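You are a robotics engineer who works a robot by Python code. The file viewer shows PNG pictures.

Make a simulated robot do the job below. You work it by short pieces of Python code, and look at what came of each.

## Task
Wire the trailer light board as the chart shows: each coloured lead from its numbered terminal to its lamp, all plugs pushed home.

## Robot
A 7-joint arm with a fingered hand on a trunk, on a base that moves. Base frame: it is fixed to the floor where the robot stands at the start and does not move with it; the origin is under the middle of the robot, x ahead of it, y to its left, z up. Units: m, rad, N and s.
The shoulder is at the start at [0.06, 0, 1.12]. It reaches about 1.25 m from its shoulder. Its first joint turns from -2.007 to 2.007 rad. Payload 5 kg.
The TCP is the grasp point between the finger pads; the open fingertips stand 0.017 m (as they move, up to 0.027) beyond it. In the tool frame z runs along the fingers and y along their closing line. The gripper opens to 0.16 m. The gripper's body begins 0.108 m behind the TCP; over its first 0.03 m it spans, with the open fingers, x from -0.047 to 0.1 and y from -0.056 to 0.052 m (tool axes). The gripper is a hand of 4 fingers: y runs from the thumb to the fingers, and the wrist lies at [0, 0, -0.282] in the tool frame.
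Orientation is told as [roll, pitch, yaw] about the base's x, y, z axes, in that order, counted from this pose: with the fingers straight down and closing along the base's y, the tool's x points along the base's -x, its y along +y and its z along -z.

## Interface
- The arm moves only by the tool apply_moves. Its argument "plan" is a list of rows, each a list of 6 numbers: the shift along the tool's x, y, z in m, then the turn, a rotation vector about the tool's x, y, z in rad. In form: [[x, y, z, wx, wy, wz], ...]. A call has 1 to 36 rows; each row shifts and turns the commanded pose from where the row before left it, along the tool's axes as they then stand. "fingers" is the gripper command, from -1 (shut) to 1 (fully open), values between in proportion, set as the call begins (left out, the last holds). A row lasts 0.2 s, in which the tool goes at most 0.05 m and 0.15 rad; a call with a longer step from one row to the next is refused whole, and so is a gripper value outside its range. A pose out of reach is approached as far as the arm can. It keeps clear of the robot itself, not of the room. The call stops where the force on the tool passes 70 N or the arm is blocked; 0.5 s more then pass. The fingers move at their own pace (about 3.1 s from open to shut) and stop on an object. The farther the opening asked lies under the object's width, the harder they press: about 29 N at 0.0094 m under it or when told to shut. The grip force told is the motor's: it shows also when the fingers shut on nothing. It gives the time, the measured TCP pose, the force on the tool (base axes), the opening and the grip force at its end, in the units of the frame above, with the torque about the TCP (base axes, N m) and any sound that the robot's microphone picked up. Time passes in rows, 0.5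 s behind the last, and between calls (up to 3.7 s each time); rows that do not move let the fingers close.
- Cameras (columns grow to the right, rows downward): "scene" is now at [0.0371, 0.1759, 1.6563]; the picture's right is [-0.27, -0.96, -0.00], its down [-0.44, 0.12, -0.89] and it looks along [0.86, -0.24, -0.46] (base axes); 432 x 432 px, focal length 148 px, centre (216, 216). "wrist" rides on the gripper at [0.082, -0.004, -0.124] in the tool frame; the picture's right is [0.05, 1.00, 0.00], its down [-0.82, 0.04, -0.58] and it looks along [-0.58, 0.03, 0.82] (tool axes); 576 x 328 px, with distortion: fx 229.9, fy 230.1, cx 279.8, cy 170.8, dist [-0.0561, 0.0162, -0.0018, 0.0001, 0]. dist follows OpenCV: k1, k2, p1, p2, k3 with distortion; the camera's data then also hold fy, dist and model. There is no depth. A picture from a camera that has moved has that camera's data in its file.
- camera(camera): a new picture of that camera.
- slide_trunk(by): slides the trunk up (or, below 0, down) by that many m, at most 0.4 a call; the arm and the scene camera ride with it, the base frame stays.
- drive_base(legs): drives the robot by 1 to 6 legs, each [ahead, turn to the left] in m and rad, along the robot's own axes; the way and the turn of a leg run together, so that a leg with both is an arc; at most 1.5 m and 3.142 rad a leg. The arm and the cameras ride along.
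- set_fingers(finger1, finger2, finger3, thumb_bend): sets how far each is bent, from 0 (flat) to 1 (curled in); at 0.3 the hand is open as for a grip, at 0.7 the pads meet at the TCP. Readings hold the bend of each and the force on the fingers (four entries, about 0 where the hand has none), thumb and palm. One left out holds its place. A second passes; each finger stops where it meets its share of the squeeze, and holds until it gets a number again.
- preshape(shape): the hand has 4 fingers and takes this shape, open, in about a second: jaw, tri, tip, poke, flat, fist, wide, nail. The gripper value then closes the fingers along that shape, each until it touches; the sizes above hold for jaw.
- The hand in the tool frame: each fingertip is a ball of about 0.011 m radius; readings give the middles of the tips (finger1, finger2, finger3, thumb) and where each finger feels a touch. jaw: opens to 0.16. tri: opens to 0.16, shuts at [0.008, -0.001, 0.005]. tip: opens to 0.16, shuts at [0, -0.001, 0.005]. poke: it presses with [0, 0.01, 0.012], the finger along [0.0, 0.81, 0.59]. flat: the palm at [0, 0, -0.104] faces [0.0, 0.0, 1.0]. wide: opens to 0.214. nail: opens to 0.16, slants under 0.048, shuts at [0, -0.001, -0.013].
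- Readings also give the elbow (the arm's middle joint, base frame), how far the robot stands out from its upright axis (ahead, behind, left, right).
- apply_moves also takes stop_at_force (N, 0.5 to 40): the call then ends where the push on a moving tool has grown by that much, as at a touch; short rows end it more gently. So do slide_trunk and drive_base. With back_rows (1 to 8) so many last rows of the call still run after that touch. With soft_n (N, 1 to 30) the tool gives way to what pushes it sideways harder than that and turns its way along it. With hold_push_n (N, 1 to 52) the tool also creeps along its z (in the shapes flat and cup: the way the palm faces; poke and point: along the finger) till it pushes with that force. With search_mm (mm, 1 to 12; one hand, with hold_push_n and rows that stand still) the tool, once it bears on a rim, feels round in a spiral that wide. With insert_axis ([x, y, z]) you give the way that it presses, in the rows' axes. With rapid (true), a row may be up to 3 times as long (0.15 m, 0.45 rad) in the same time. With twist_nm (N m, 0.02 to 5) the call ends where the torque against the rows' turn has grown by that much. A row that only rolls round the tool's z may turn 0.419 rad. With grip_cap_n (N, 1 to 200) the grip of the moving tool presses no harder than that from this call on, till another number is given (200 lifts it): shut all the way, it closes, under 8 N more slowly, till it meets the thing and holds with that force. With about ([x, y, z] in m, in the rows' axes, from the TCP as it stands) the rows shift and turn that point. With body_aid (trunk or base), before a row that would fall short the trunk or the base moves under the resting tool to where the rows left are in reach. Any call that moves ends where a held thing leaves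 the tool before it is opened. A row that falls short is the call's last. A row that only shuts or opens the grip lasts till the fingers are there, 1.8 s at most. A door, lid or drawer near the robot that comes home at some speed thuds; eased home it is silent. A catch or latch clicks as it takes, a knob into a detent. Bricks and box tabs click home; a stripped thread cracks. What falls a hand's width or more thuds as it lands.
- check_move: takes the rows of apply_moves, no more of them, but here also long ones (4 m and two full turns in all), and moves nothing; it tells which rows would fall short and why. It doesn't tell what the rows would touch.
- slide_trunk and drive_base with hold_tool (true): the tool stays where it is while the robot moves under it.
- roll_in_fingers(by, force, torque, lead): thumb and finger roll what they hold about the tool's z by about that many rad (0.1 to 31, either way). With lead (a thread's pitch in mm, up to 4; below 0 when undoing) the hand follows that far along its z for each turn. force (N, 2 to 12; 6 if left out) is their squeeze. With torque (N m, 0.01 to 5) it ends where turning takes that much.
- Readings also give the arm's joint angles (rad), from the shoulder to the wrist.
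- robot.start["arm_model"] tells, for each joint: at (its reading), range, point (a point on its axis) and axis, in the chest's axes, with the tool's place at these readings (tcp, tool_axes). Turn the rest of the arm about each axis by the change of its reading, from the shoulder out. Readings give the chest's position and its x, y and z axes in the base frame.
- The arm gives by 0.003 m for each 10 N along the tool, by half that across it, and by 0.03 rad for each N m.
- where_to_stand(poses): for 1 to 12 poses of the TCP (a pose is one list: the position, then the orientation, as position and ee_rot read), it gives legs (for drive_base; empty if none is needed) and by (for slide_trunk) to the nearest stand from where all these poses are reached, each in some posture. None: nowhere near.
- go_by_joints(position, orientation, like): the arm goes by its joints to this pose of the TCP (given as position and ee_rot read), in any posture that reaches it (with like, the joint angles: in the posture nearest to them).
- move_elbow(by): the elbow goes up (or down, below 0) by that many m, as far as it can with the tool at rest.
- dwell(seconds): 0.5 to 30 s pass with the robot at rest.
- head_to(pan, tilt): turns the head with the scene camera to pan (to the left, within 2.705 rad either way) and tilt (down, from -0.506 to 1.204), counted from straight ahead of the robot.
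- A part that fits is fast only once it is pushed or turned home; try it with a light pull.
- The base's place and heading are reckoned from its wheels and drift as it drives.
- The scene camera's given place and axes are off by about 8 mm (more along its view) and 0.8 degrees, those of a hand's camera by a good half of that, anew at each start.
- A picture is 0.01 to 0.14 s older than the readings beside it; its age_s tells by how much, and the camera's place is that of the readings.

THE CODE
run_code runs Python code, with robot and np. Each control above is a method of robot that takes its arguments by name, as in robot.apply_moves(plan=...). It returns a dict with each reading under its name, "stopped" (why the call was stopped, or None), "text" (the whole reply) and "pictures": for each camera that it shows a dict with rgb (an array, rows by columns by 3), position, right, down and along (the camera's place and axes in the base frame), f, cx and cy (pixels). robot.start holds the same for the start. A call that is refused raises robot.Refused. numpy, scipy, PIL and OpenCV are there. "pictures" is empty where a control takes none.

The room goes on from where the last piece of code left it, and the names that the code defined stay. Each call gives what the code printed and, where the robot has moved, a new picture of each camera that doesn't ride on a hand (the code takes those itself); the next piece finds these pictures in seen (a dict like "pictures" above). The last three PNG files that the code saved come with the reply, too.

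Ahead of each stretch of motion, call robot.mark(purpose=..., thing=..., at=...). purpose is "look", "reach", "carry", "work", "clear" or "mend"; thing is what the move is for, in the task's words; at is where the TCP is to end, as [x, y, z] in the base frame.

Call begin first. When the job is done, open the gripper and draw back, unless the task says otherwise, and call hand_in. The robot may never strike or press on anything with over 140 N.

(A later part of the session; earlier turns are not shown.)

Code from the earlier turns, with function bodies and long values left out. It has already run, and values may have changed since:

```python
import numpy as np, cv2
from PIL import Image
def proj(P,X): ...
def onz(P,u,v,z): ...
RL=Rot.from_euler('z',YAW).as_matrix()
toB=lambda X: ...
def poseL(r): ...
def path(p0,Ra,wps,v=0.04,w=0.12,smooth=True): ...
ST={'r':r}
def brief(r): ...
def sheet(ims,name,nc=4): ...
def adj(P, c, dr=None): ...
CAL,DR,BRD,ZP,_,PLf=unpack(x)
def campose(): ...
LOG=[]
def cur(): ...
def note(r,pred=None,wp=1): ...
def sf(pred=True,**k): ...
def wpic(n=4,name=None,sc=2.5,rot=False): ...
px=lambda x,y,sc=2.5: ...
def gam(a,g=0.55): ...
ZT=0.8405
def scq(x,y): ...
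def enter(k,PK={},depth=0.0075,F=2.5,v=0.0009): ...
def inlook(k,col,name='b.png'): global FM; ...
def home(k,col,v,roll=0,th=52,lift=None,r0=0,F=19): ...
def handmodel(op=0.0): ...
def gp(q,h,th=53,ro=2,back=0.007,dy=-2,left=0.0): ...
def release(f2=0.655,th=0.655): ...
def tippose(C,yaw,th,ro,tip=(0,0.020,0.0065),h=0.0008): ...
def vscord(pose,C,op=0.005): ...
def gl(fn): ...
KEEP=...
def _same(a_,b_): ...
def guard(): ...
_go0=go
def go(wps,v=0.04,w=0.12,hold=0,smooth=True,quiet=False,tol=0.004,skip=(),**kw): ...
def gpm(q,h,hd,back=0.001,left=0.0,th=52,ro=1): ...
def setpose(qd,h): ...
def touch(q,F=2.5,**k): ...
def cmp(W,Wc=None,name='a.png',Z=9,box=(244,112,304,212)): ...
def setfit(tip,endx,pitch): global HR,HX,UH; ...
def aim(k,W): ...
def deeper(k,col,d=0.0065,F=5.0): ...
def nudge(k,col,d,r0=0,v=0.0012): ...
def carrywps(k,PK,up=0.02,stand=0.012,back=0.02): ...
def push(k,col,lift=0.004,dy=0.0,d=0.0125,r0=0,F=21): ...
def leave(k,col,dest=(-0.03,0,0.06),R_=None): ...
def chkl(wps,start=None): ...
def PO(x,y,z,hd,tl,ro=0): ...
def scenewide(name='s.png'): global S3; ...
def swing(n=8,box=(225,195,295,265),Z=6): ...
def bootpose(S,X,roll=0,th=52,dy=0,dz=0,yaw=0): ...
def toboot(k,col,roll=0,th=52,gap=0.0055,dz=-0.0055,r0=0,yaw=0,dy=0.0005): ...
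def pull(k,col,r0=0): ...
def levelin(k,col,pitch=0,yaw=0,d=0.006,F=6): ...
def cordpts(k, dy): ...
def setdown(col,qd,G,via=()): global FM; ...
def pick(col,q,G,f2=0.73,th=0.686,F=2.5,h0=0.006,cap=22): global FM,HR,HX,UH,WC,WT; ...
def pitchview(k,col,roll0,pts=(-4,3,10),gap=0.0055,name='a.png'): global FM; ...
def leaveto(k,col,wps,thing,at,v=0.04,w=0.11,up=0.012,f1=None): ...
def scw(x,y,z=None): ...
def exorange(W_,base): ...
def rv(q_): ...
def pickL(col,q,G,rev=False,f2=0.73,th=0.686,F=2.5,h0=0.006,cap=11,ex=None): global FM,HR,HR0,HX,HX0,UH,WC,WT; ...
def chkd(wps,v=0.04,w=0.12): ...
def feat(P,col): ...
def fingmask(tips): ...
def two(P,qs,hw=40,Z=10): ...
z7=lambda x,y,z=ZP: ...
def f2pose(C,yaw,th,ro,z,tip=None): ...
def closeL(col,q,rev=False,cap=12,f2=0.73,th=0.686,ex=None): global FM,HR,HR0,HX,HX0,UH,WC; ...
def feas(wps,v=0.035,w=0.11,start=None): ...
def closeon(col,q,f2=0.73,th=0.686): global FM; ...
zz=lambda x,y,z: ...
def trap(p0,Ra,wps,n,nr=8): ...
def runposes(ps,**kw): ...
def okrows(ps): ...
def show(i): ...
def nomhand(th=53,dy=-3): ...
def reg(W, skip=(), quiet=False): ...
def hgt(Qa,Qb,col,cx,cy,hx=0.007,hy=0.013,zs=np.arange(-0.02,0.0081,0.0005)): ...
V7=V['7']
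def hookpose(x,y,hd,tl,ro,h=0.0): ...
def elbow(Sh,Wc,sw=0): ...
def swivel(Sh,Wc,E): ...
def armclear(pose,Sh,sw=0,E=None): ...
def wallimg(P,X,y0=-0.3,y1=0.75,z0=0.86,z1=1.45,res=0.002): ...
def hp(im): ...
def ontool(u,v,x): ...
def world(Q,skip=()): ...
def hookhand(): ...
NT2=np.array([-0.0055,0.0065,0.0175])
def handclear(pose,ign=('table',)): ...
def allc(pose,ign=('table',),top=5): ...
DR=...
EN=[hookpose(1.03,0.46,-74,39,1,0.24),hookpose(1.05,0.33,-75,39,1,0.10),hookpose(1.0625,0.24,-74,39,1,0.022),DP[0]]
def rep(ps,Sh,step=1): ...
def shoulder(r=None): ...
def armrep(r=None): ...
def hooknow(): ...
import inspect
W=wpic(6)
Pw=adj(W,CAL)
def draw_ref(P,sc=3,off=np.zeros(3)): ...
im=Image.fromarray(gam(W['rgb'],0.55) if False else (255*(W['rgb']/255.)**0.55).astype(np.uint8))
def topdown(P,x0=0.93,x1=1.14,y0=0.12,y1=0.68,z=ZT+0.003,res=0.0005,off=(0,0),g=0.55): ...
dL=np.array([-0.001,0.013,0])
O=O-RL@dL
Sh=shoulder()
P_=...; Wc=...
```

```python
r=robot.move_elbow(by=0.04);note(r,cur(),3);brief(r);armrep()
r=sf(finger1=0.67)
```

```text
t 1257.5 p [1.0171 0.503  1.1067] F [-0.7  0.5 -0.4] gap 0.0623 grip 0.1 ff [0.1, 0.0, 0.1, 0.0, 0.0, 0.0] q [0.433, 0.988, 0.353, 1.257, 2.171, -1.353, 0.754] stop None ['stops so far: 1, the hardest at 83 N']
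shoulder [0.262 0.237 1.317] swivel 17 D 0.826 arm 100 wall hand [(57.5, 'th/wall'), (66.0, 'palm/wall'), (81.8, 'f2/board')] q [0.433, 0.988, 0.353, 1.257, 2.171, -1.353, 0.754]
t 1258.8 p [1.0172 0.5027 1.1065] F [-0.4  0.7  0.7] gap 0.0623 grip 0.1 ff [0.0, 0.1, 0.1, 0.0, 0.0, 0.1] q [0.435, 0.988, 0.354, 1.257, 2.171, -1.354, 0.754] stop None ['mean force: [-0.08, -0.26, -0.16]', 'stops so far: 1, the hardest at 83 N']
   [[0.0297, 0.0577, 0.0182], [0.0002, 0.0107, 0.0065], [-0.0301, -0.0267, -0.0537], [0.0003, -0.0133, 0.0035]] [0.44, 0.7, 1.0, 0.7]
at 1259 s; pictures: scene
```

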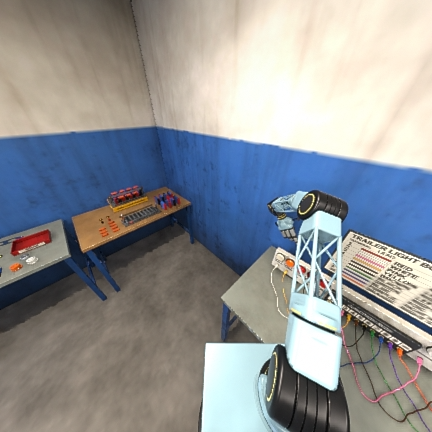

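```python
W=wpic(4,'a.png',2.5)
print(ST['r']['text'])
last=None
for r_,_,_ in LOG:
    b=tuple(r_['bend'])
    if last is None or abs(b[0]-last[0])>0.02 or abs(b[2]-last[2])>0.02:print(r_['t'],r_['shape'],b,r_['fingertips'][0],r_['finger_gap'],r_['finger forces'])
    last=b
```

```text
t: 1258.8
position: [0.8664, 0.1461, 1.1065]
ee_rot: [-0.023, 0.677, 2.91]
force: [-0.8, 0.0, 0.7]
mean force: [-0.08, -0.26, -0.16]
moment: [-0.02, 0.0, 0.01]
finger_gap: 0.0623
grasp_force: 0.1
shape: fingers
bend: [0.44, 0.7, 1.0, 0.7]
finger forces: [0.0, 0.1, 0.1, 0.0, 0.0, 0.1]
fingertips: [[0.0297, 0.0577, 0.0182], [0.0002, 0.0107, 0.0065], [-0.0301, -0.0267, -0.0537], [0.0003, -0.0133, 0.0035]]
joint angles: [0.435, 0.988, 0.354, 1.257, 2.171, -1.354, 0.754]
elbow: [0.7863, -0.2061, 1.5602]
trunk travel left (down, up): [-0.672, 0.318]
robot x, y, heading: [0.7589, -0.7024, 1.863]
stands out: [0.926, 0.31, 0.35, 0.379]
chest position: [0.756, -0.7014, 1.3174]
chest axes: [[-0.2859, 0.9583, -0.0001], [-0.9583, -0.2859, 0.0], [0.0, 0.0001, 1.0]]
head pan, tilt: [0.0, 0.621]
stops so far: 1, the hardest at 83 N
52.2 tip (0.02, 0.64, 0.02, 0.63) [0.0297, 0.1227, -0.0134] 0.0266 [0.0, 0.1, 0.1, 0.1, 1.1, 0.0]
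55.5 tip (0.14, 0.69, 0.24, 0.68) [0.0297, 0.1106, -0.0043] 0.0084 [3.5, 9.9, 0.1, 0.0, 11.2, 0.1]
56.5 fingers (0.01, 0.69, 0.09, 0.68) [0.0304, 0.1251, -0.0152] 0.1303 [0.0, 12.4, 0.0, 0.0, 11.2, 0.0]
58.1 fingers (0.01, 0.71, 0.0, 0.69) [0.0298, 0.125, -0.0158] 0.1261 [0.1, 8.0, 0.0, 0.1, 7.4, 0.0]
70.7 fingers (0.0, 0.62, 0.21, 0.61) [0.0293, 0.1254, -0.0167] 0.146 [0.1, 0.0, 0.0, 0.0, 0.0, 0.0]
75.0 fingers (0.0, 0.62, 0.78, 0.61) [0.0293, 0.1254, -0.0167] 0.1463 [0.1, 0.1, 0.0, 0.0, 0.0, 0.1]
76.8 fingers (0.0, 0.62, 0.85, 0.61) [0.0293, 0.1254, -0.0167] 0.1463 [0.1, 0.1, 0.0, 0.1, 0.0, 0.0]
80.3 fingers (0.0, 0.62, 0.98, 0.61) [0.0293, 0.1254, -0.0167] 0.1464 [0.0, 0.0, 0.0, 0.0, 0.0, 0.1]
81.2 fingers (0.0, 0.64, 1.0, 0.63) [0.0293, 0.1254, -0.0167] 0.1422 [0.0, 0.0, 0.0, 0.1, 0.1, 0.1]
103.0 fingers (0.28, 0.69, 1.0, 0.68) [0.0301, 0.094, 0.0059] 0.1004 [0.0, 4.7, 0.0, 0.0, 4.7, 0.0]
104.3 fingers (0.39, 0.69, 1.0, 0.68) [0.0303, 0.0703, 0.0128] 0.0791 [0.0, 4.6, 0.0, 0.1, 4.7, 0.0]
106.3 fingers (0.42, 0.69, 1.0, 0.68) [0.031, 0.0634, 0.0136] 0.0732 [0.0, 4.7, 0.0, 0.0, 4.6, 0.1]
114.7 fingers (0.92, 0.69, 1.0, 0.36) [0.0306, -0.0264, -0.0335] 0.0349 [0.0, 4.8, 0.0, 0.0, 4.8, 0.1]
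122.5 fingers (1.0, 0.71, 1.0, 0.36) [0.0303, -0.0249, -0.0518] 0.0507 [0.0, 10.0, 0.1, 0.0, 8.4, 0.1]
139.5 fingers (0.8, 0.62, 1.0, 0.37) [0.0299, -0.0001, -0.0188] 0.037 [0.1, 0.0, 0.0, 0.1, 0.0, 0.0]
143.0 fingers (0.18, 0.62, 1.0, 0.6) [0.0298, 0.1074, -0.0054] 0.1297 [0.1, 0.0, 0.0, 0.0, 0.1, 0.1]
144.8 fingers (0.0, 0.62, 1.0, 0.6) [0.0297, 0.1269, -0.0169] 0.1511 [0.0, 0.1, 0.0, 0.1, 0.0, 0.0]
342.2 fingers (0.18, 0.65, 1.0, 0.65) [0.0308, 0.1049, -0.0005] 0.1189 [0.0, 0.1, 0.0, 0.0, 0.0, 0.0]
345.8 fingers (0.49, 0.65, 1.0, 0.65) [0.0299, 0.0522, 0.0103] 0.0677 [0.0, 0.0, 0.1, 0.0, 0.1, 0.0]
347.0 fingers (0.62, 0.65, 1.0, 0.65) [0.0302, 0.0276, 0.0061] 0.0453 [0.1, 0.1, 0.0, 0.0, 0.1, 0.0]
362.3 fingers (0.48, 0.71, 1.0, 0.68) [0.0296, 0.0531, 0.0088] 0.0615 [0.0, 0.0, 0.0, 0.0, 0.0, 0.1]
366.2 fingers (0.11, 0.71, 1.0, 0.68) [0.0298, 0.1149, -0.0073] 0.1208 [0.0, 0.1, 0.1, 0.0, 0.0, 0.0]
367.5 fingers (0.02, 0.65, 1.0, 0.65) [0.03, 0.1234, -0.0142] 0.1361 [0.1, 0.0, 0.0, 0.0, 0.0, 0.0]
371.6 fingers (0.0, 0.65, 1.0, 0.65) [0.0302, 0.1258, -0.0167] 0.1385 [0.0, 0.0, 0.1, 0.0, 0.0, 0.0]
714.5 fingers (0.31, 0.65, 1.0, 0.65) [0.0303, 0.0876, 0.0058] 0.1007 [0.0, 0.1, 0.0, 0.0, 0.0, 0.0]
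717.9 fingers (0.5, 0.65, 1.0, 0.65) [0.0301, 0.05, 0.0067] 0.0658 [0.0, 0.1, 0.0, 0.1, 0.0, 0.1]
744.3 fingers (0.3, 0.65, 1.0, 0.65) [0.0301, 0.0925, -0.0011] 0.104 [0.1, 0.1, 0.1, 0.0, 0.0, 0.0]
747.8 fingers (0.0, 0.65, 1.0, 0.65) [0.0288, 0.1265, -0.0167] 0.1385 [0.1, 0.0, 0.0, 0.0, 0.0, 0.1]
748.8 fingers (0.2, 0.65, 1.0, 0.65) [0.0303, 0.1015, 0.0031] 0.1119 [0.0, 0.0, 0.0, 0.1, 0.1, 0.0]
751.4 fingers (0.25, 0.65, 1.0, 0.65) [0.0298, 0.0937, 0.0069] 0.1057 [0.0, 0.1, 0.0, 0.0, 0.1, 0.1]
753.7 fingers (0.35, 0.65, 1.0, 0.65) [0.03, 0.0789, 0.0094] 0.0914 [0.0, 1.1, 0.0, 0.1, 0.0, 0.0]
755.0 fingers (0.42, 0.67, 1.0, 0.68) [0.0294, 0.0649, 0.0101] 0.0708 [0.0, 4.4, 0.0, 0.0, 4.6, 0.1]
776.3 fingers (0.5, 0.68, 1.0, 0.67) [0.0298, 0.0511, 0.006] 0.0589 [0.0, 4.1, 0.0, 0.1, 4.4, 0.0]
777.8 fingers (0.28, 0.65, 1.0, 0.65) [0.0296, 0.094, -0.0006] 0.1062 [0.0, 0.0, 0.0, 0.0, 0.0, 0.0]
782.2 fingers (0.0, 0.65, 1.0, 0.65) [0.0291, 0.1268, -0.0165] 0.1386 [0.0, 0.0, 0.0, 0.0, 0.1, 0.0]
808.3 fingers (0.27, 0.64, 1.0, 0.64) [0.0298, 0.0932, 0.007] 0.1066 [0.2, 0.0, 0.0, 0.0, 0.0, 0.0]
811.8 fingers (0.52, 0.64, 1.0, 0.64) [0.029, 0.0468, 0.0062] 0.0626 [0.1, 0.0, 0.0, 0.0, 0.1, 0.0]
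842.3 fingers (0.29, 0.65, 1.0, 0.65) [0.03, 0.0925, -0.0009] 0.1045 [0.0, 0.0, 0.0, 0.1, 0.0, 0.1]
844.6 fingers (0.05, 0.65, 1.0, 0.65) [0.0297, 0.1214, -0.0123] 0.1335 [0.0, 0.0, 0.1, 0.0, 0.0, 0.0]
845.5 fingers (0.01, 0.65, 1.0, 0.65) [0.0305, 0.1253, -0.0169] 0.1374 [0.1, 0.1, 0.0, 0.0, 0.1, 0.0]
1058.0 fingers (0.21, 0.65, 1.0, 0.66) [0.0301, 0.1037, -0.0002] 0.116 [0.0, 0.1, 0.1, 0.0, 0.0, 0.0]
1060.9 fingers (0.45, 0.65, 1.0, 0.66) [0.0294, 0.0578, 0.0115] 0.0738 [0.1, 0.1, 0.1, 0.1, 0.1, 0.0]
1062.6 fingers (0.53, 0.65, 1.0, 0.66) [0.0296, 0.0457, 0.0077] 0.0607 [0.0, 0.1, 0.0, 0.1, 0.0, 0.0]
1064.7 fingers (0.55, 0.65, 1.0, 0.66) [0.0305, 0.0411, 0.0075] 0.0571 [0.0, 0.0, 0.0, 0.1, 0.8, 0.0]
1074.2 fingers (0.34, 0.65, 1.0, 0.65) [0.0298, 0.0829, 0.0033] 0.0951 [0.0, 0.0, 0.0, 0.0, 0.1, 0.0]
1078.7 fingers (0.0, 0.65, 1.0, 0.65) [0.0296, 0.1273, -0.0167] 0.139 [0.1, 0.0, 0.0, 0.0, 0.0, 0.0]
1244.2 fingers (0.32, 0.7, 1.0, 0.7) [0.0302, 0.0835, 0.0115] 0.0853 [0.0, 0.0, 0.0, 0.0, 0.1, 0.1]
1247.1 fingers (0.42, 0.7, 1.0, 0.7) [0.0298, 0.0587, 0.0177] 0.0643 [0.1, 0.0, 0.1, 0.0, 0.0, 0.0]
1252.0 fingers (0.44, 0.7, 1.0, 0.7) [0.0299, 0.0544, 0.0198] 0.061 [0.0, 0.0, 0.0, 0.0, 0.1, 0.1]
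at 1259 s; pictures: a.png
```

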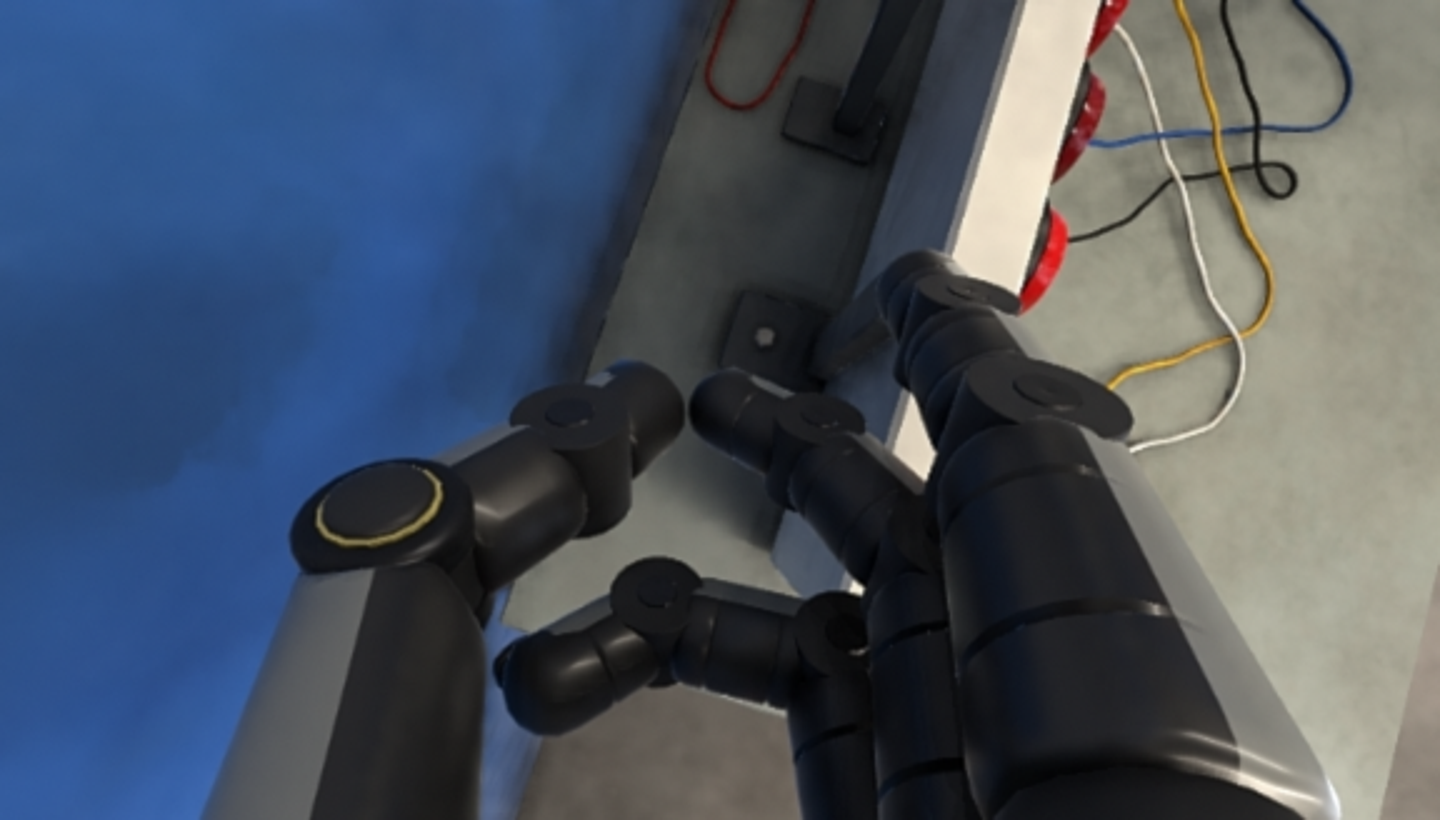

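```python
r=sf(finger1=0.69,finger2=0.60)
W=wpic(3,'a.png',2)
```

```text
t 1260.1 p [1.0172 0.5027 1.1065] F [ 0.8 -0.4 -1. ] gap 0.0403 grip 0.1 ff [0.1, 0.0, 0.1, 0.0, 0.0, 0.0] q [0.435, 0.988, 0.354, 1.257, 2.171, -1.354, 0.754] stop None ['mean force: [0.15, 0.01, -0.04]', 'stops so far: 1, the hardest at 83 N']
   [[0.0298, 0.0318, 0.0155], [0.0006, 0.0301, 0.0071], [-0.0301, -0.0267, -0.0537], [0.0003, -0.0133, 0.0035]] [0.57, 0.6, 1.0, 0.7]
at 1260 s; pictures: scene, a.png
```

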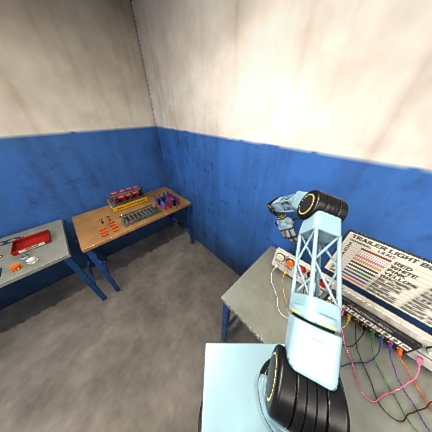

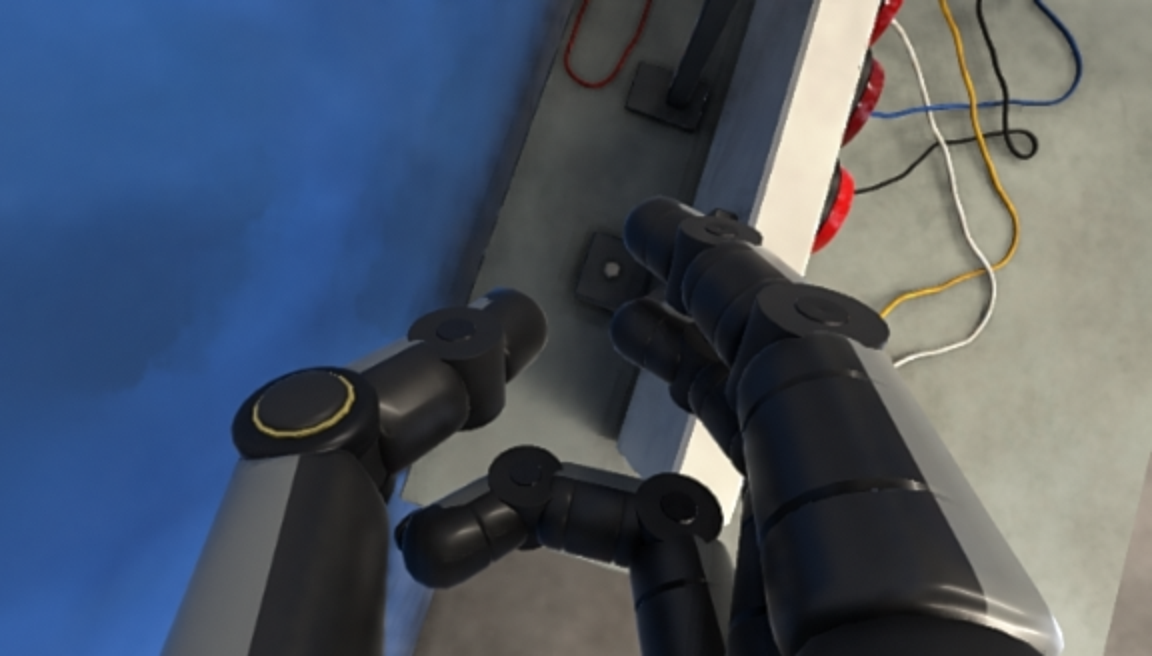

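```python
r=sf(finger1=0.71,finger2=0.70)
W=wpic(3,'a.png',2)
```

```text
t 1261.4 p [1.0172 0.5027 1.1065] F [ 0.   0.4 -0.1] gap 0.0253 grip 0.0 ff [0.0, 0.0, 0.0, 0.0, 0.0, 0.0] q [0.435, 0.988, 0.354, 1.257, 2.171, -1.354, 0.754] stop None ['mean force: [0.05, -0.23, 0.07]', 'stops so far: 1, the hardest at 83 N']
   [[0.0304, 0.0137, 0.0092], [0.0003, 0.011, 0.0061], [-0.0301, -0.0267, -0.0537], [0.0003, -0.0133, 0.0035]] [0.68, 0.7, 1.0, 0.7]
at 1261 s; pictures: scene, a.png
```

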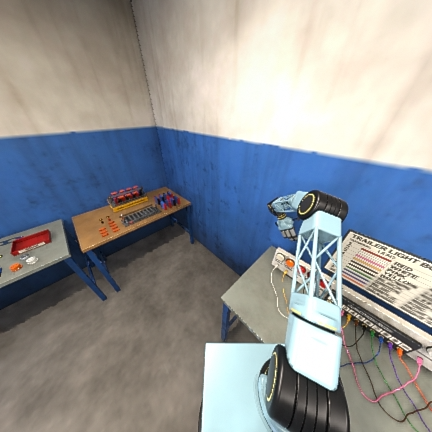

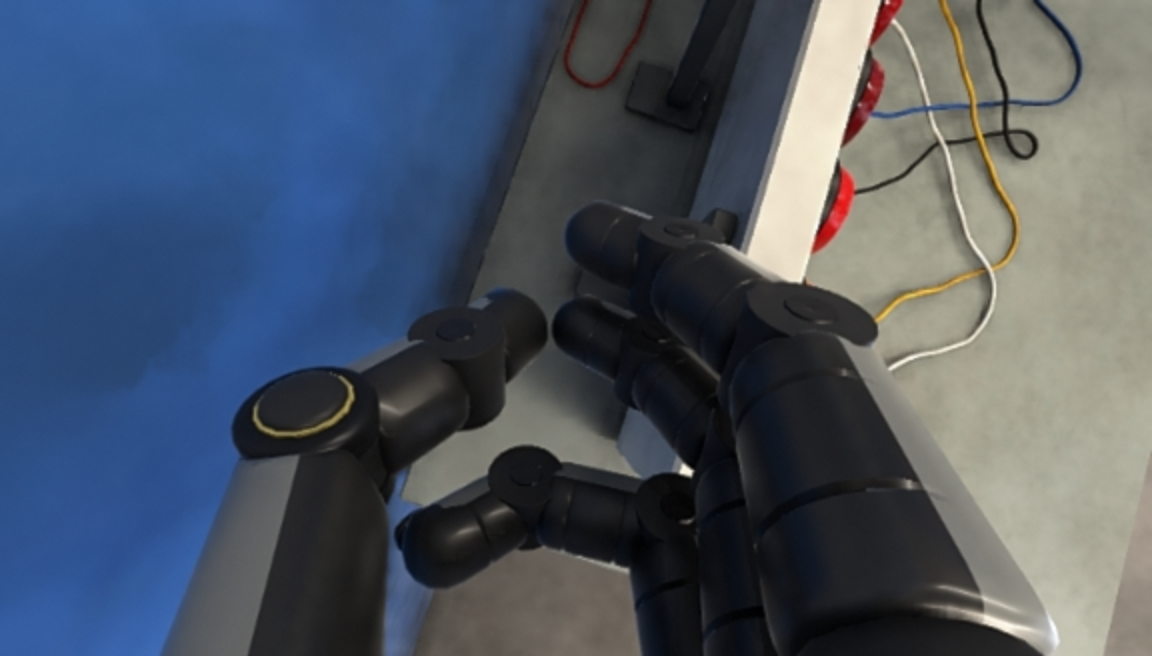

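```python
p0,Ra=cur();ps=path(p0,Ra,[EN[1]],0.022,0.08);Sh=shoulder()
print(min(handclear(P_) for P_ in ps),okrows(ps))
if min(handclear(P_) for P_ in ps)[0]>0.012 and okrows(ps)[0]:
    robot.mark(purpose='reach',thing='red lead',at=[float(x) for x in toB(EN[3][0])])
    r=_go0([EN[1]],0.022,0.08);armrep();print(hooknow())
    W=wpic(6);Pw=adj(W,CAL);im=draw_ref(dict(Pw,rgb=(255*(W['rgb']/255.)**0.6).astype(np.uint8)));Image.fromarray(im).save('a.png')
    Image.fromarray(topdown(Pw,y0=-0.12,y1=0.44)).save('b.png')
```

```text
(np.float64(0.01798700321416449), 'f3/strut') (True, 'every row is in reach')
t 1264.4 p [1.0539 0.3364 0.9585] F [-0.6  0.3 -0.6] gap 0.022 grip 0.0 ff [0.1, 0.0, 0.1, 0.1, 0.1, 0.0] q [0.593, 1.121, 0.255, 1.349, 2.037, -1.091, 0.813] stop None ["joints allow a turn about the tool's z of: [2.618, -3.84]", 'stops so far: 1, the hardest at 83 N']
  est [1.0543 0.3372 0.9581] err [-0.0003 -0.0017  0.0008] 0.0046
shoulder [0.262 0.237 1.317] swivel 14 D 0.803 arm 61 wall hand [(18.1, 'f3/strut'), (18.2, 'palm/strut'), (20.5, 'th/wall')] q [0.593, 1.121, 0.255, 1.349, 2.037, -1.091, 0.813]
[1.0501 0.329  0.941 ]
at 1264 s; pictures: scene, a.png, b.png
```

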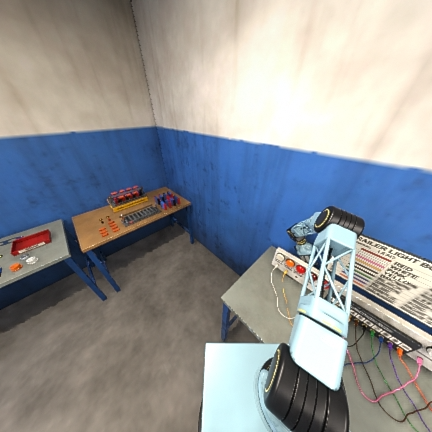

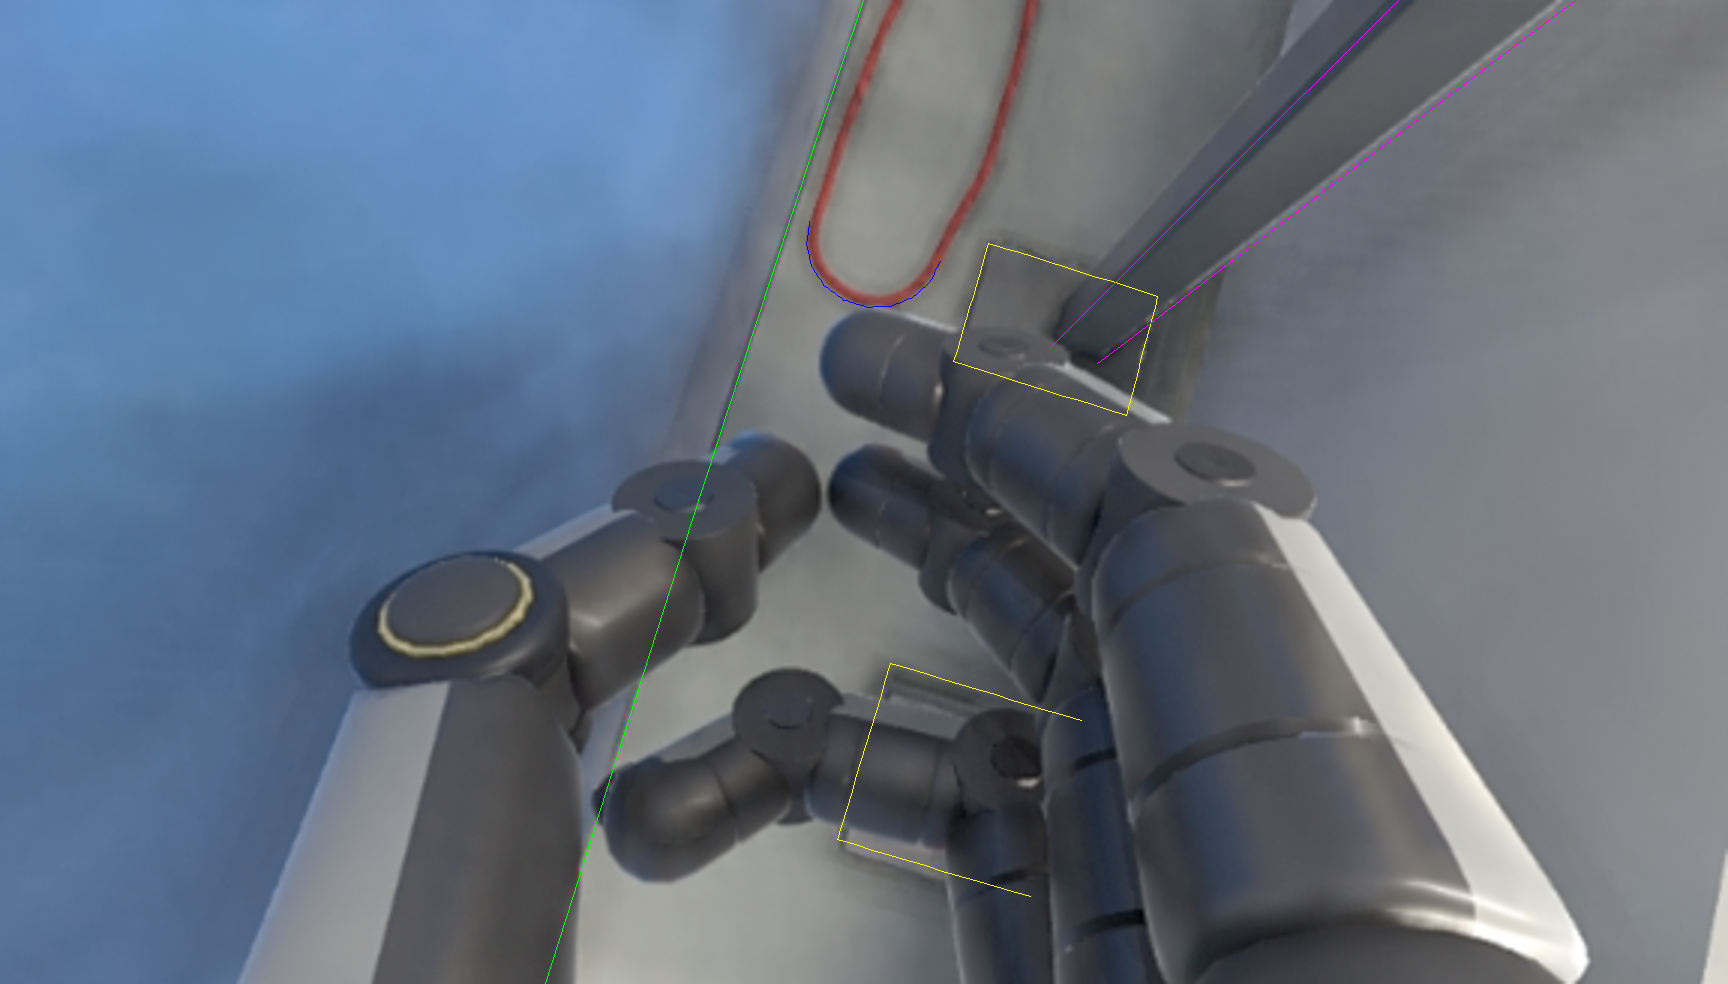

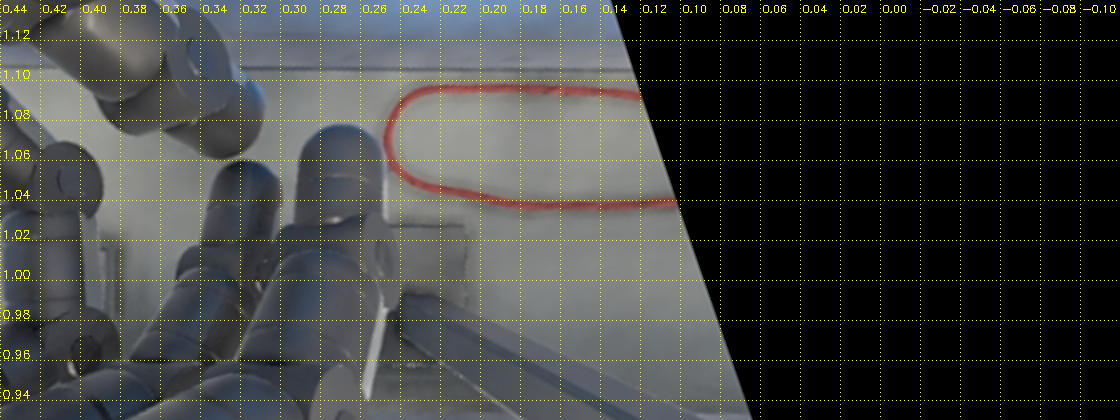

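```python
for y_ in(0.229,0.226,0.223):
    for x_ in(1.0635,1.0645):print(x_,y_,allc(hookpose(x_,y_,-74,39,1,0.0),top=4))
E2=hookpose(1.063,0.236,-74,39,1,0.02)
p0,Ra=cur();ps=path(p0,Ra,[E2],0.005,0.05);print(len(ps),min(handclear(P_) for P_ in ps),okrows(ps))
r=_go0([E2],0.005,0.05,stop_at_force=4);armrep();print(hooknow())
W=wpic(6);Pw=adj(W,CAL);im=draw_ref(dict(Pw,rgb=(255*(W['rgb']/255.)**0.6).astype(np.uint8)));Image.fromarray(im).save('a.png')
Image.fromarray(topdown(Pw,y0=0.1,y1=0.32,x0=0.96,res=0.0002)).save('b.png')
```

```text
1.0635 0.229 [(5.9, 'f1/post'), (6.1, 'f2/post'), (7.9, 'th/wall'), (11.6, 'f2/foot')]
1.0645 0.229 [(6.8, 'f1/post'), (6.9, 'f2/post'), (6.9, 'th/wall'), (12.1, 'f2/foot')]
1.0635 0.226 [(4.6, 'f2/post'), (5.3, 'f1/post'), (7.9, 'th/wall'), (11.6, 'f2/foot')]
1.0645 0.226 [(5.5, 'f2/post'), (6.3, 'f1/post'), (6.9, 'th/wall'), (12.1, 'f2/foot')]
1.0635 0.223 [(3.6, 'f2/post'), (4.8, 'f1/post'), (7.9, 'th/wall'), (11.6, 'f2/foot')]
1.0645 0.223 [(4.5, 'f2/post'), (5.8, 'f1/post'), (6.9, 'th/wall'), (12.1, 'f2/foot')]
27 (np.float64(0.006423034213018005), 'f1/post') (True, 'every row is in reach')
t 1270.1 p [1.0675 0.244  0.8782] F [0.6 0.7 0.1] gap 0.022 grip 0.0 ff [0.0, 0.0, 0.1, 0.0, 0.1, 0.1] q [0.677, 1.213, 0.19, 1.354, 1.937, -0.939, 0.838] stop None ["joints allow a turn about the tool's z of: [2.618, -3.84]", 'stops so far: 1, the hardest at 83 N']
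  est [1.0668 0.2435 0.8781] err [ 0.0004 -0.0002  0.0005] 0.0075
shoulder [0.262 0.237 1.317] swivel 10 D 0.802 arm 30 board hand [(5.7, 'f1/post'), (8.9, 'th/wall'), (9.6, 'f2/post')] q [0.677, 1.213, 0.19, 1.354, 1.937, -0.939, 0.838]
[1.0627 0.2353 0.8609]
at 1270 s; pictures: scene, a.png, b.png
```

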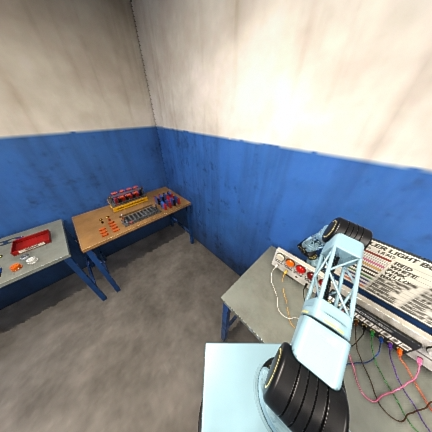

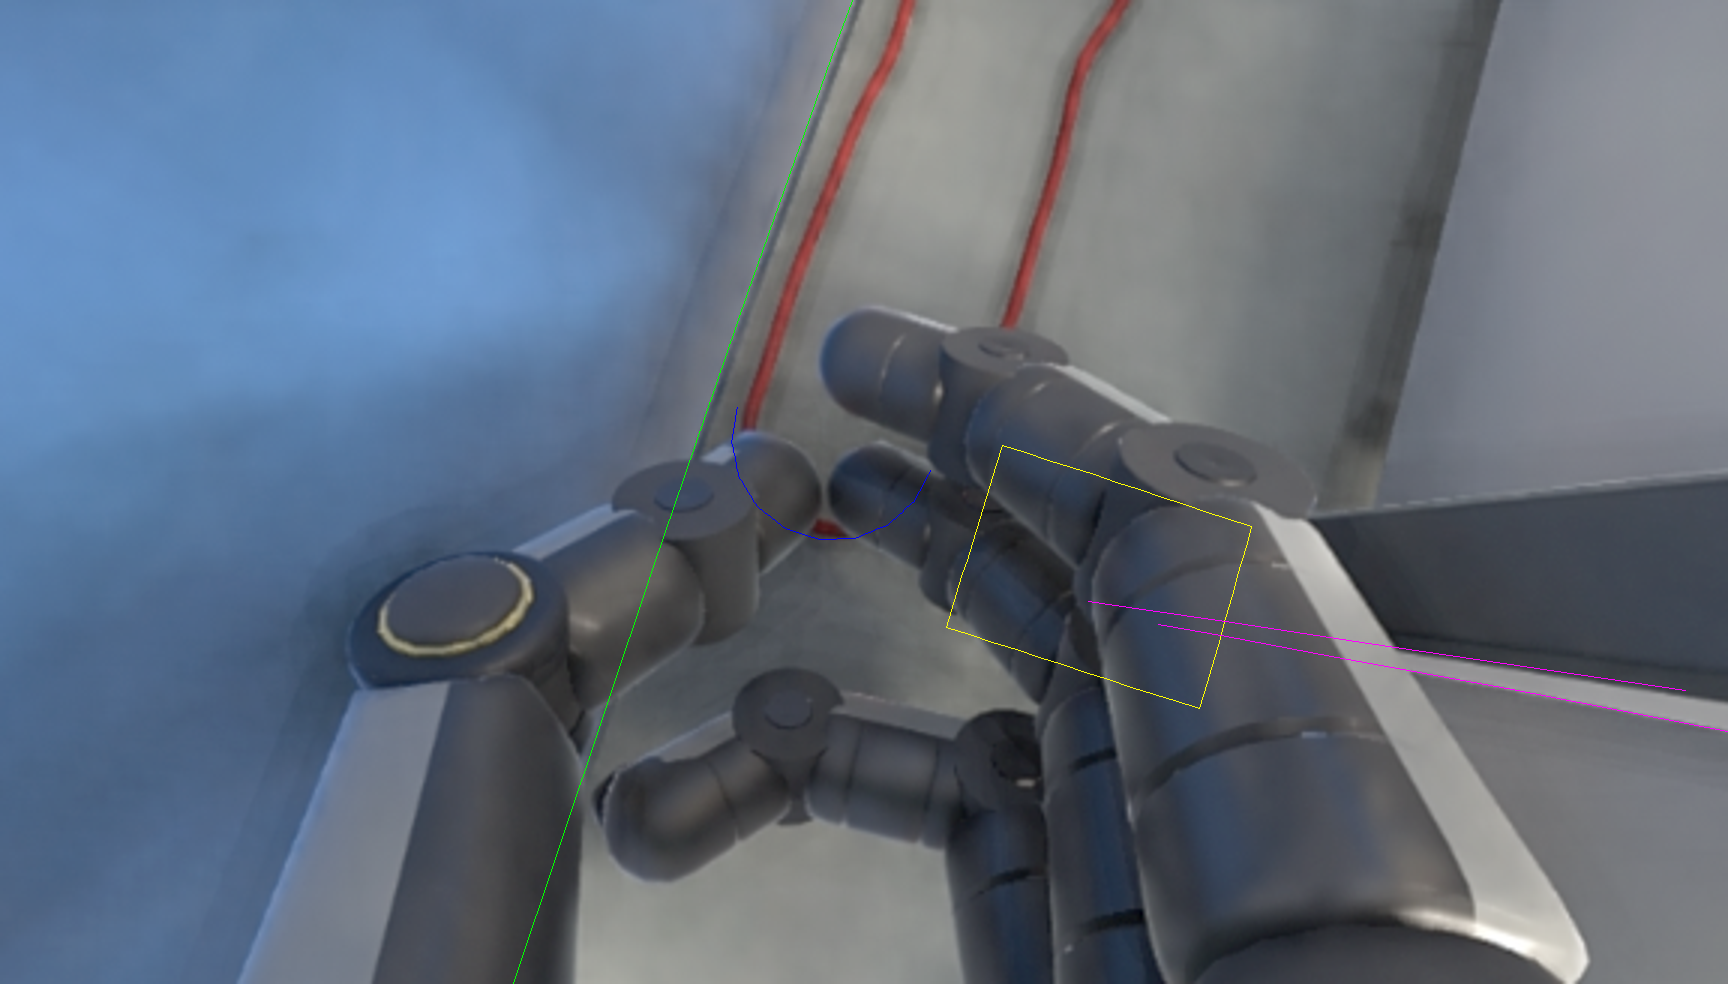

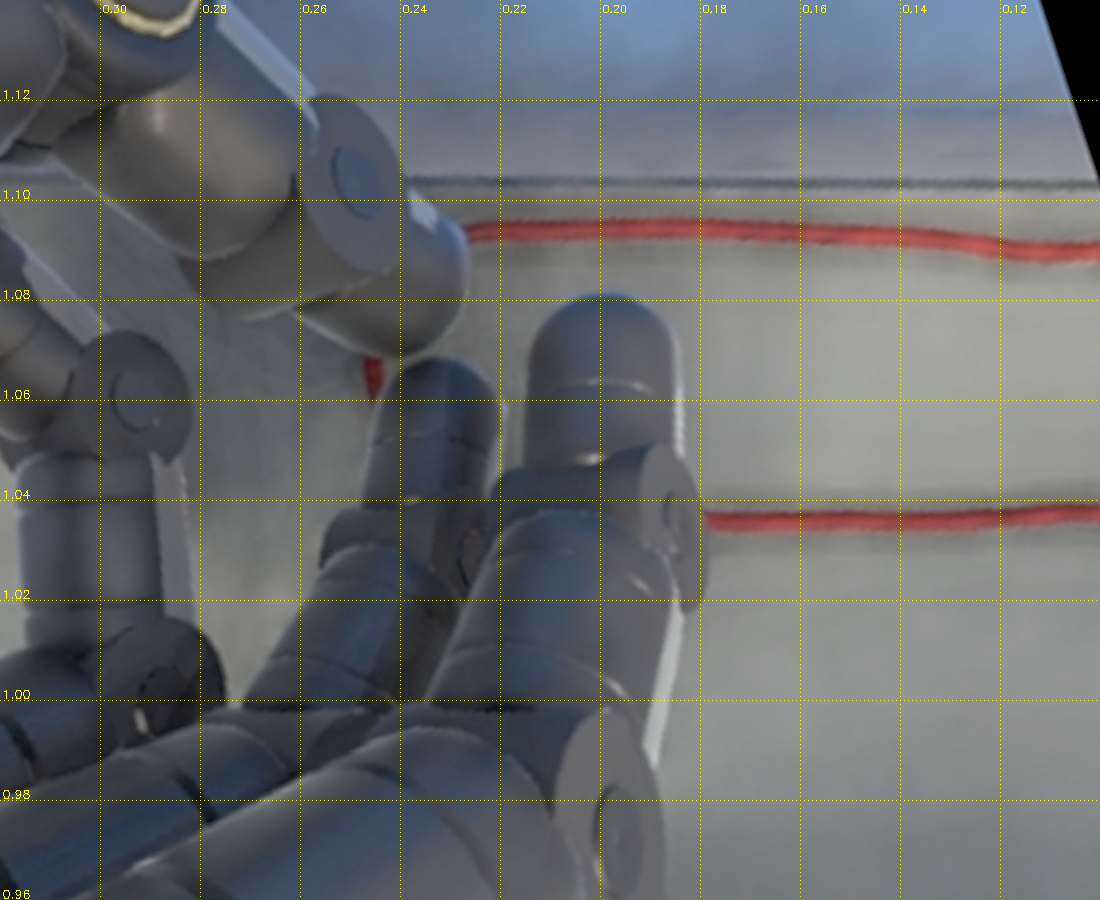

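```python
r=_go0([hookpose(1.063,0.2255,-74,39,1,0.009),hookpose(1.063,0.225,-74,39,1,0.004)],0.004,0.05,smooth=False,stop_at_force=3,quiet=True)
print(r['stopped'],hooknow())
if not r['stopped']:
    r=_go0([hookpose(1.063,0.225,-74,39,1,-0.005)],0.001,0.05,smooth=False,stop_at_force=2)
armrep();print(hooknow(),r['text'].split('finger forces')[1][:400])
W=wpic(6);Pw=adj(W,CAL);Image.fromarray((255*(W['rgb']/255.)**0.6).astype(np.uint8)).crop((180,40,400,240)).resize((1320,1200),Image.BICUBIC).save('a.png')
```

```text
None [1.0632 0.2252 0.8447]
t 1273.4 p [1.0677 0.2328 0.8601] F [0.7 0.8 1.2] gap 0.0216 grip 0.6 ff [0.0, 0.0, 0.0, 0.0, 1.9, 0.0] q [0.689, 1.243, 0.187, 1.337, 1.93, -0.922, 0.836] stop stopped in row 6: the force on the tool changed by as much as was asked; the commanded pose now lies on the row's line, as far along as the tool got ['touch: [-, -, -, [-0.0081, -0.0153, 0.0186]]', "joints allow a turn about the tool's z of: [2.618, -3.84]", 'stops so far: 1, the hardest at 83 N', "stopped in row 6: the force on the tool changed by as much as was asked; the commanded pose now lies on the row's line, as far along as the tool got"]
  est [1.068  0.2332 0.8591] err [ 0.0006 -0.0004  0.0074] 0.0067
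shoulder [0.262 0.237 1.317] swivel 11 D 0.807 arm 21 board hand [(4.5, 'f2/post'), (5.4, 'f1/post'), (7.5, 'th/wall')] q [0.689, 1.243, 0.187, 1.337, 1.93, -0.922, 0.836]
[1.0639 0.2251 0.8419] : [0.0, 0.0, 0.0, 0.0, 1.9, 0.0]
fingertips: [[0.0301, 0.0087, 0.0052], [0.0003, 0.011, 0.0061], [-0.0301, -0.0267, -0.0537], [-0.0001, -0.0121, 0.0048]]
touch: [-, -, -, [-0.0081, -0.0153, 0.0186]]
joint angles: [0.689, 1.243, 0.187, 1.337, 1.93, -0.922, 0.836]
elbow: [0.9204, -0.1944, 1.4393]
joints allow a turn about the tool's z of: [2.618, -3.84]
trunk travel left (down, up): [-0.673, 0.317]
at 1273 s; pictures: scene, a.png
```

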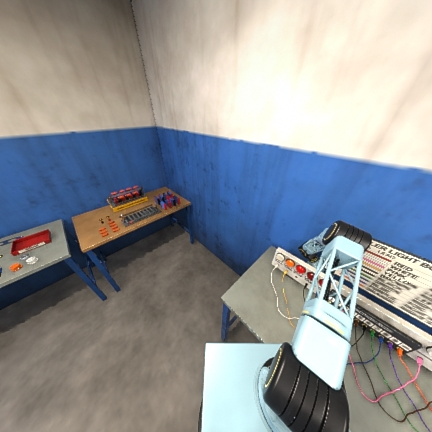

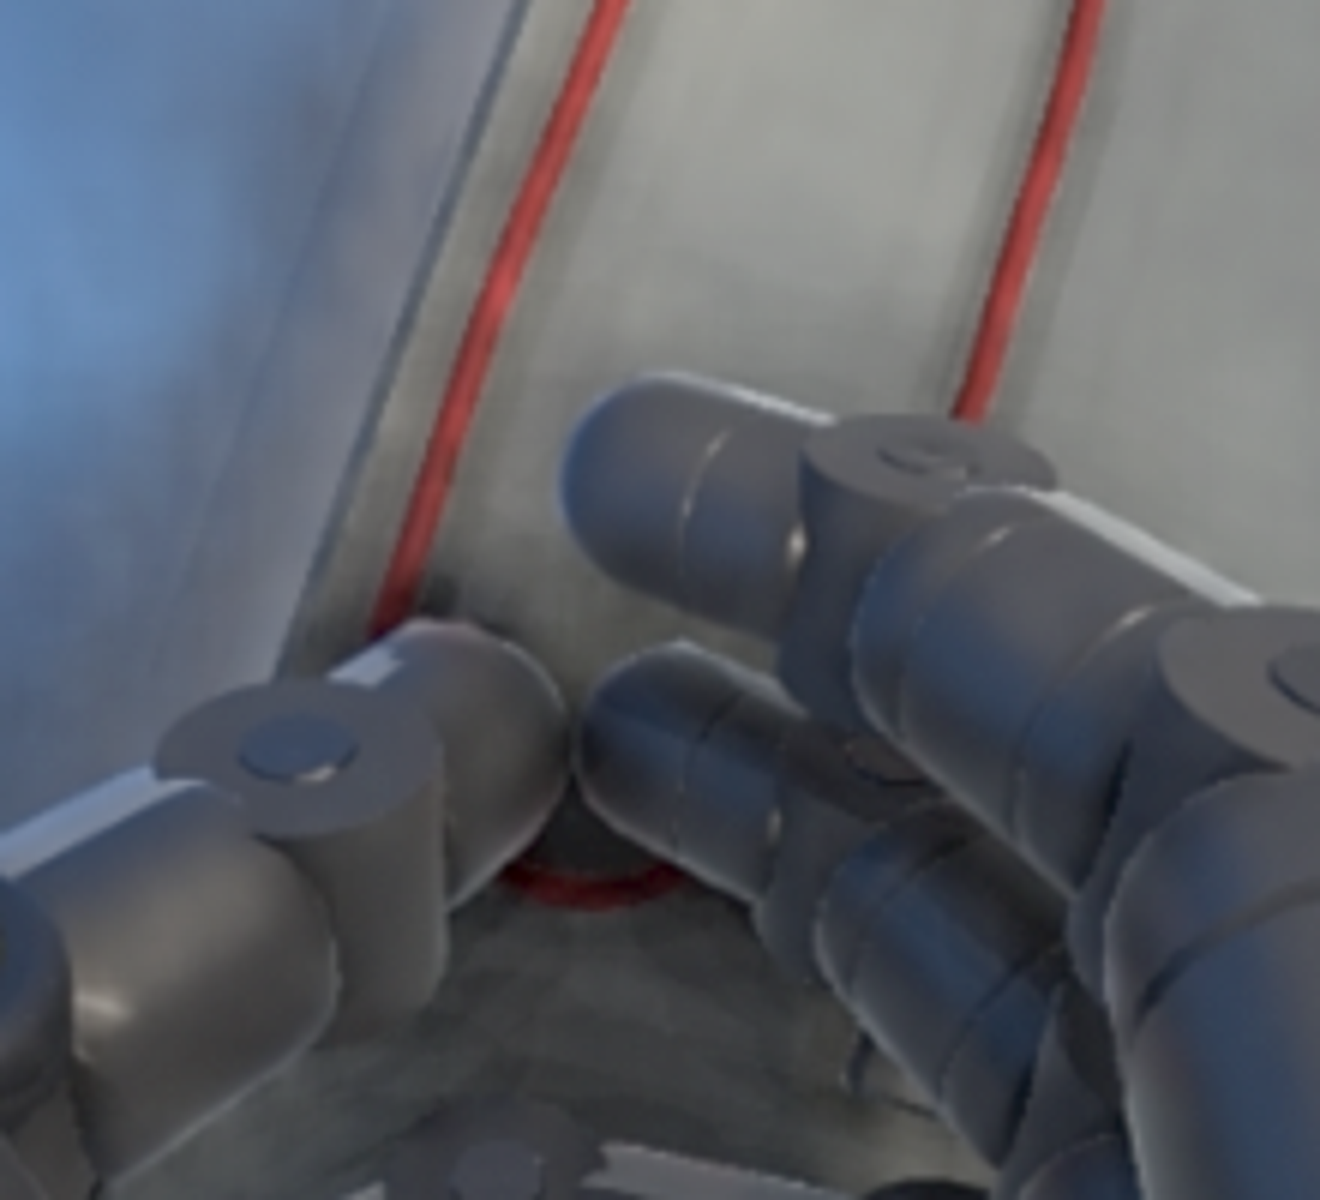

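```python
Sh=shoulder();h_=hooknow()[2]-ZT;print(h_,poseL(ST['r'])[0],campose()[0],cur()[0])
DW=[hookpose(x,y,hd,tl,1,0.001) for x,y,hd,tl in DR[1:]]
ps=path(*cur(),DW,0.025,0.12,smooth=False);rep(ps,Sh,2)
```

```text
0.0014087272445492127 [1.0677 0.2328 0.8601] [1.0684 0.2335 0.8582] [1.068  0.2332 0.8591]
[1.063 0.25  0.842] [(8.3, 'th/wall'), (8.8, 'f1/post')] [(8.3, 'th/wall')] D 0.813 [(21, 'board'), (21, 'board'), (9, 'chart')]
[1.06  0.299 0.842] [(9.8, 'th/wall'), (18.5, 'palm/wall')] [(9.8, 'th/wall')] D 0.828 [(22, 'board'), (22, 'board'), (22, 'board')]
[1.058 0.349 0.841] [(11.1, 'th/wall'), (19.7, 'palm/wall')] [(11.1, 'th/wall')] D 0.845 [(23, 'board'), (23, 'board'), (23, 'board')]
[1.056 0.399 0.841] [(11.9, 'th/wall'), (20.4, 'palm/wall')] [(9.1, 'f2/foot')] D 0.863 [(27, 'board'), (27, 'board'), (27, 'board')]
[1.055 0.448 0.841] [(12.8, 'th/wall'), (21.1, 'palm/wall')] [(12.2, 'f2/foot')] D 0.883 [(46, 'wall'), (46, 'wall'), (44, 'board')]
[1.052 0.498 0.842] [(17.8, 'th/wall'), (25.7, 'palm/wall')] [(17.8, 'th/wall')] D 0.893 [(57, 'wall'), (57, 'wall'), (57, 'wall')]
[1.047 0.546 0.842] [(26.5, 'th/wall'), (33.7, 'palm/wall')] [(26.5, 'th/wall')] D 0.899 [(74, 'wall'), (74, 'wall'), (74, 'wall')]
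[1.027 0.591 0.842] [(28.2, 'f1/board'), (37.5, 'f2/board')] [(28.2, 'f1/board')] D 0.879 [(119, 'wall'), (119, 'wall'), (106, 'board')]
[0.984 0.608 0.842] [(17.1, 'f1/board'), (36.4, 'f2/board')] [(17.1, 'f1/board')] D 0.824 [(131, 'board'), (131, 'board'), (122, 'board')]
[0.936 0.612 0.842] [(16.4, 'f1/board'), (35.8, 'f2/board')] [(16.4, 'f1/board')] D 0.765 [(141, 'board'), (141, 'board'), (141, 'board')]
[0.888 0.613 0.842] [(27.9, 'f1/board'), (43.2, 'cam/board')] [(27.9, 'f1/board')] D 0.708 [(165, 'board'), (165, 'board'), (165, 'board')]
[0.839 0.612 0.842] [(57.7, 'f1/board'), (62.1, 'f1/plugs')] [(57.7, 'f1/board')] D 0.656 [(189, 'table'), (189, 'table'), (189, 'table')]
[0.791 0.611 0.842] [(83.8, 'f1/plugs'), (98.7, 'f1/board')] [(83.8, 'f1/plugs')] D 0.606 [(188, 'table'), (188, 'table'), (188, 'table')]
[0.742 0.609 0.842] [(117.6, 'f1/plugs'), (138.7, 'cam/lamp')] [(117.6, 'f1/plugs')] D 0.561 [(188, 'table'), (188, 'table'), (188, 'table')]
[0.693 0.605 0.842] [(156.6, 'f1/plugs'), (181.9, 'cam/lamp')] [(156.6, 'f1/plugs')] D 0.52 [(188, 'table'), (188, 'table'), (188, 'table')]
[0.645 0.602 0.842] [(198.6, 'f1/plugs'), (224.2, 'f2/plugs')] [(198.6, 'f1/plugs')] D 0.483 [(188, 'table'), (188, 'table'), (188, 'table')]
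[0.596 0.595 0.842] [(241.4, 'f1/plugs'), (266.8, 'f2/plugs')] [(241.4, 'f1/plugs')] D 0.448 [(189, 'table'), (189, 'table'), (189, 'table')]
[0.548 0.585 0.842] [(284.7, 'f1/plugs'), (310.0, 'f2/plugs')] [(284.7, 'f1/plugs')] D 0.416 [(198, 'table'), (198, 'table'), (198, 'table')]
[0.5   0.575 0.842] [(329.5, 'f1/plugs'), (354.5, 'f2/plugs')] [(329.5, 'f1/plugs')] D 0.388 [(215, 'table'), (215, 'table'), (215, 'table')]
at 1273 s; pictures: none, as the robot has not moved
```

```python
robot.mark(purpose='carry',thing='red lead',at=[float(x) for x in toB(DW[-1][0])])
HD=[0.0009]
def dragto(pts,v=0.005,w=0.05,**kw):
    wps=[hookpose(x,y,hd,tl,1,HD[0]) for x,y,hd,tl in pts]
    ps=path(*cur(),wps,v,w);ok=okrows(ps[:36]);print(len(ps),ok,min(handclear(P_) for P_ in ps));assert ok[0]
    r=_go0(wps,v,w,**kw);armrep();print(hooknow().round(4),r['fingertips'])
    W=wpic(4);Image.fromarray((255*(W['rgb']/255.)**0.7).astype(np.uint8)).resize((1728,984),Image.BICUBIC).save('a.png');return r,W
r,W=dragto([DR[1]],stop_at_force=8)
```

```text
23 (True, 'every row is in reach') (np.float64(0.005174091365572949), 'f2/post')
t 1278.5 p [1.0614 0.3369 0.8594] F [ 0.8 -0.   1.4] gap 0.0213 grip 0.1 ff [0.0, 0.0, 0.1, 0.0, 0.4, 0.1] q [0.578, 1.302, 0.241, 1.204, 2.014, -1.079, 0.852] stop None ['touch: [-, -, -, [-0.0051, -0.0079, 0.0134]]', "joints allow a turn about the tool's z of: [2.443, -3.84]", 'stops so far: 1, the hardest at 83 N']
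  est [1.0622 0.3375 0.8589] err [-0.0011 -0.0011  0.0008] 0.0116
shoulder [0.262 0.237 1.317] swivel 14 D 0.84 arm 22 board hand [(11.1, 'th/wall'), (12.1, 'f3/foot'), (19.6, 'palm/wall')] q [0.578, 1.302, 0.241, 1.204, 2.014, -1.079, 0.852]
[1.0577 0.3294 0.8418] [[0.0301, 0.0087, 0.0052], [0.0003, 0.011, 0.0061], [-0.0301, -0.0267, -0.0537], [-0.0001, -0.0119, 0.0037]]
at 1279 s; pictures: scene, a.png
```

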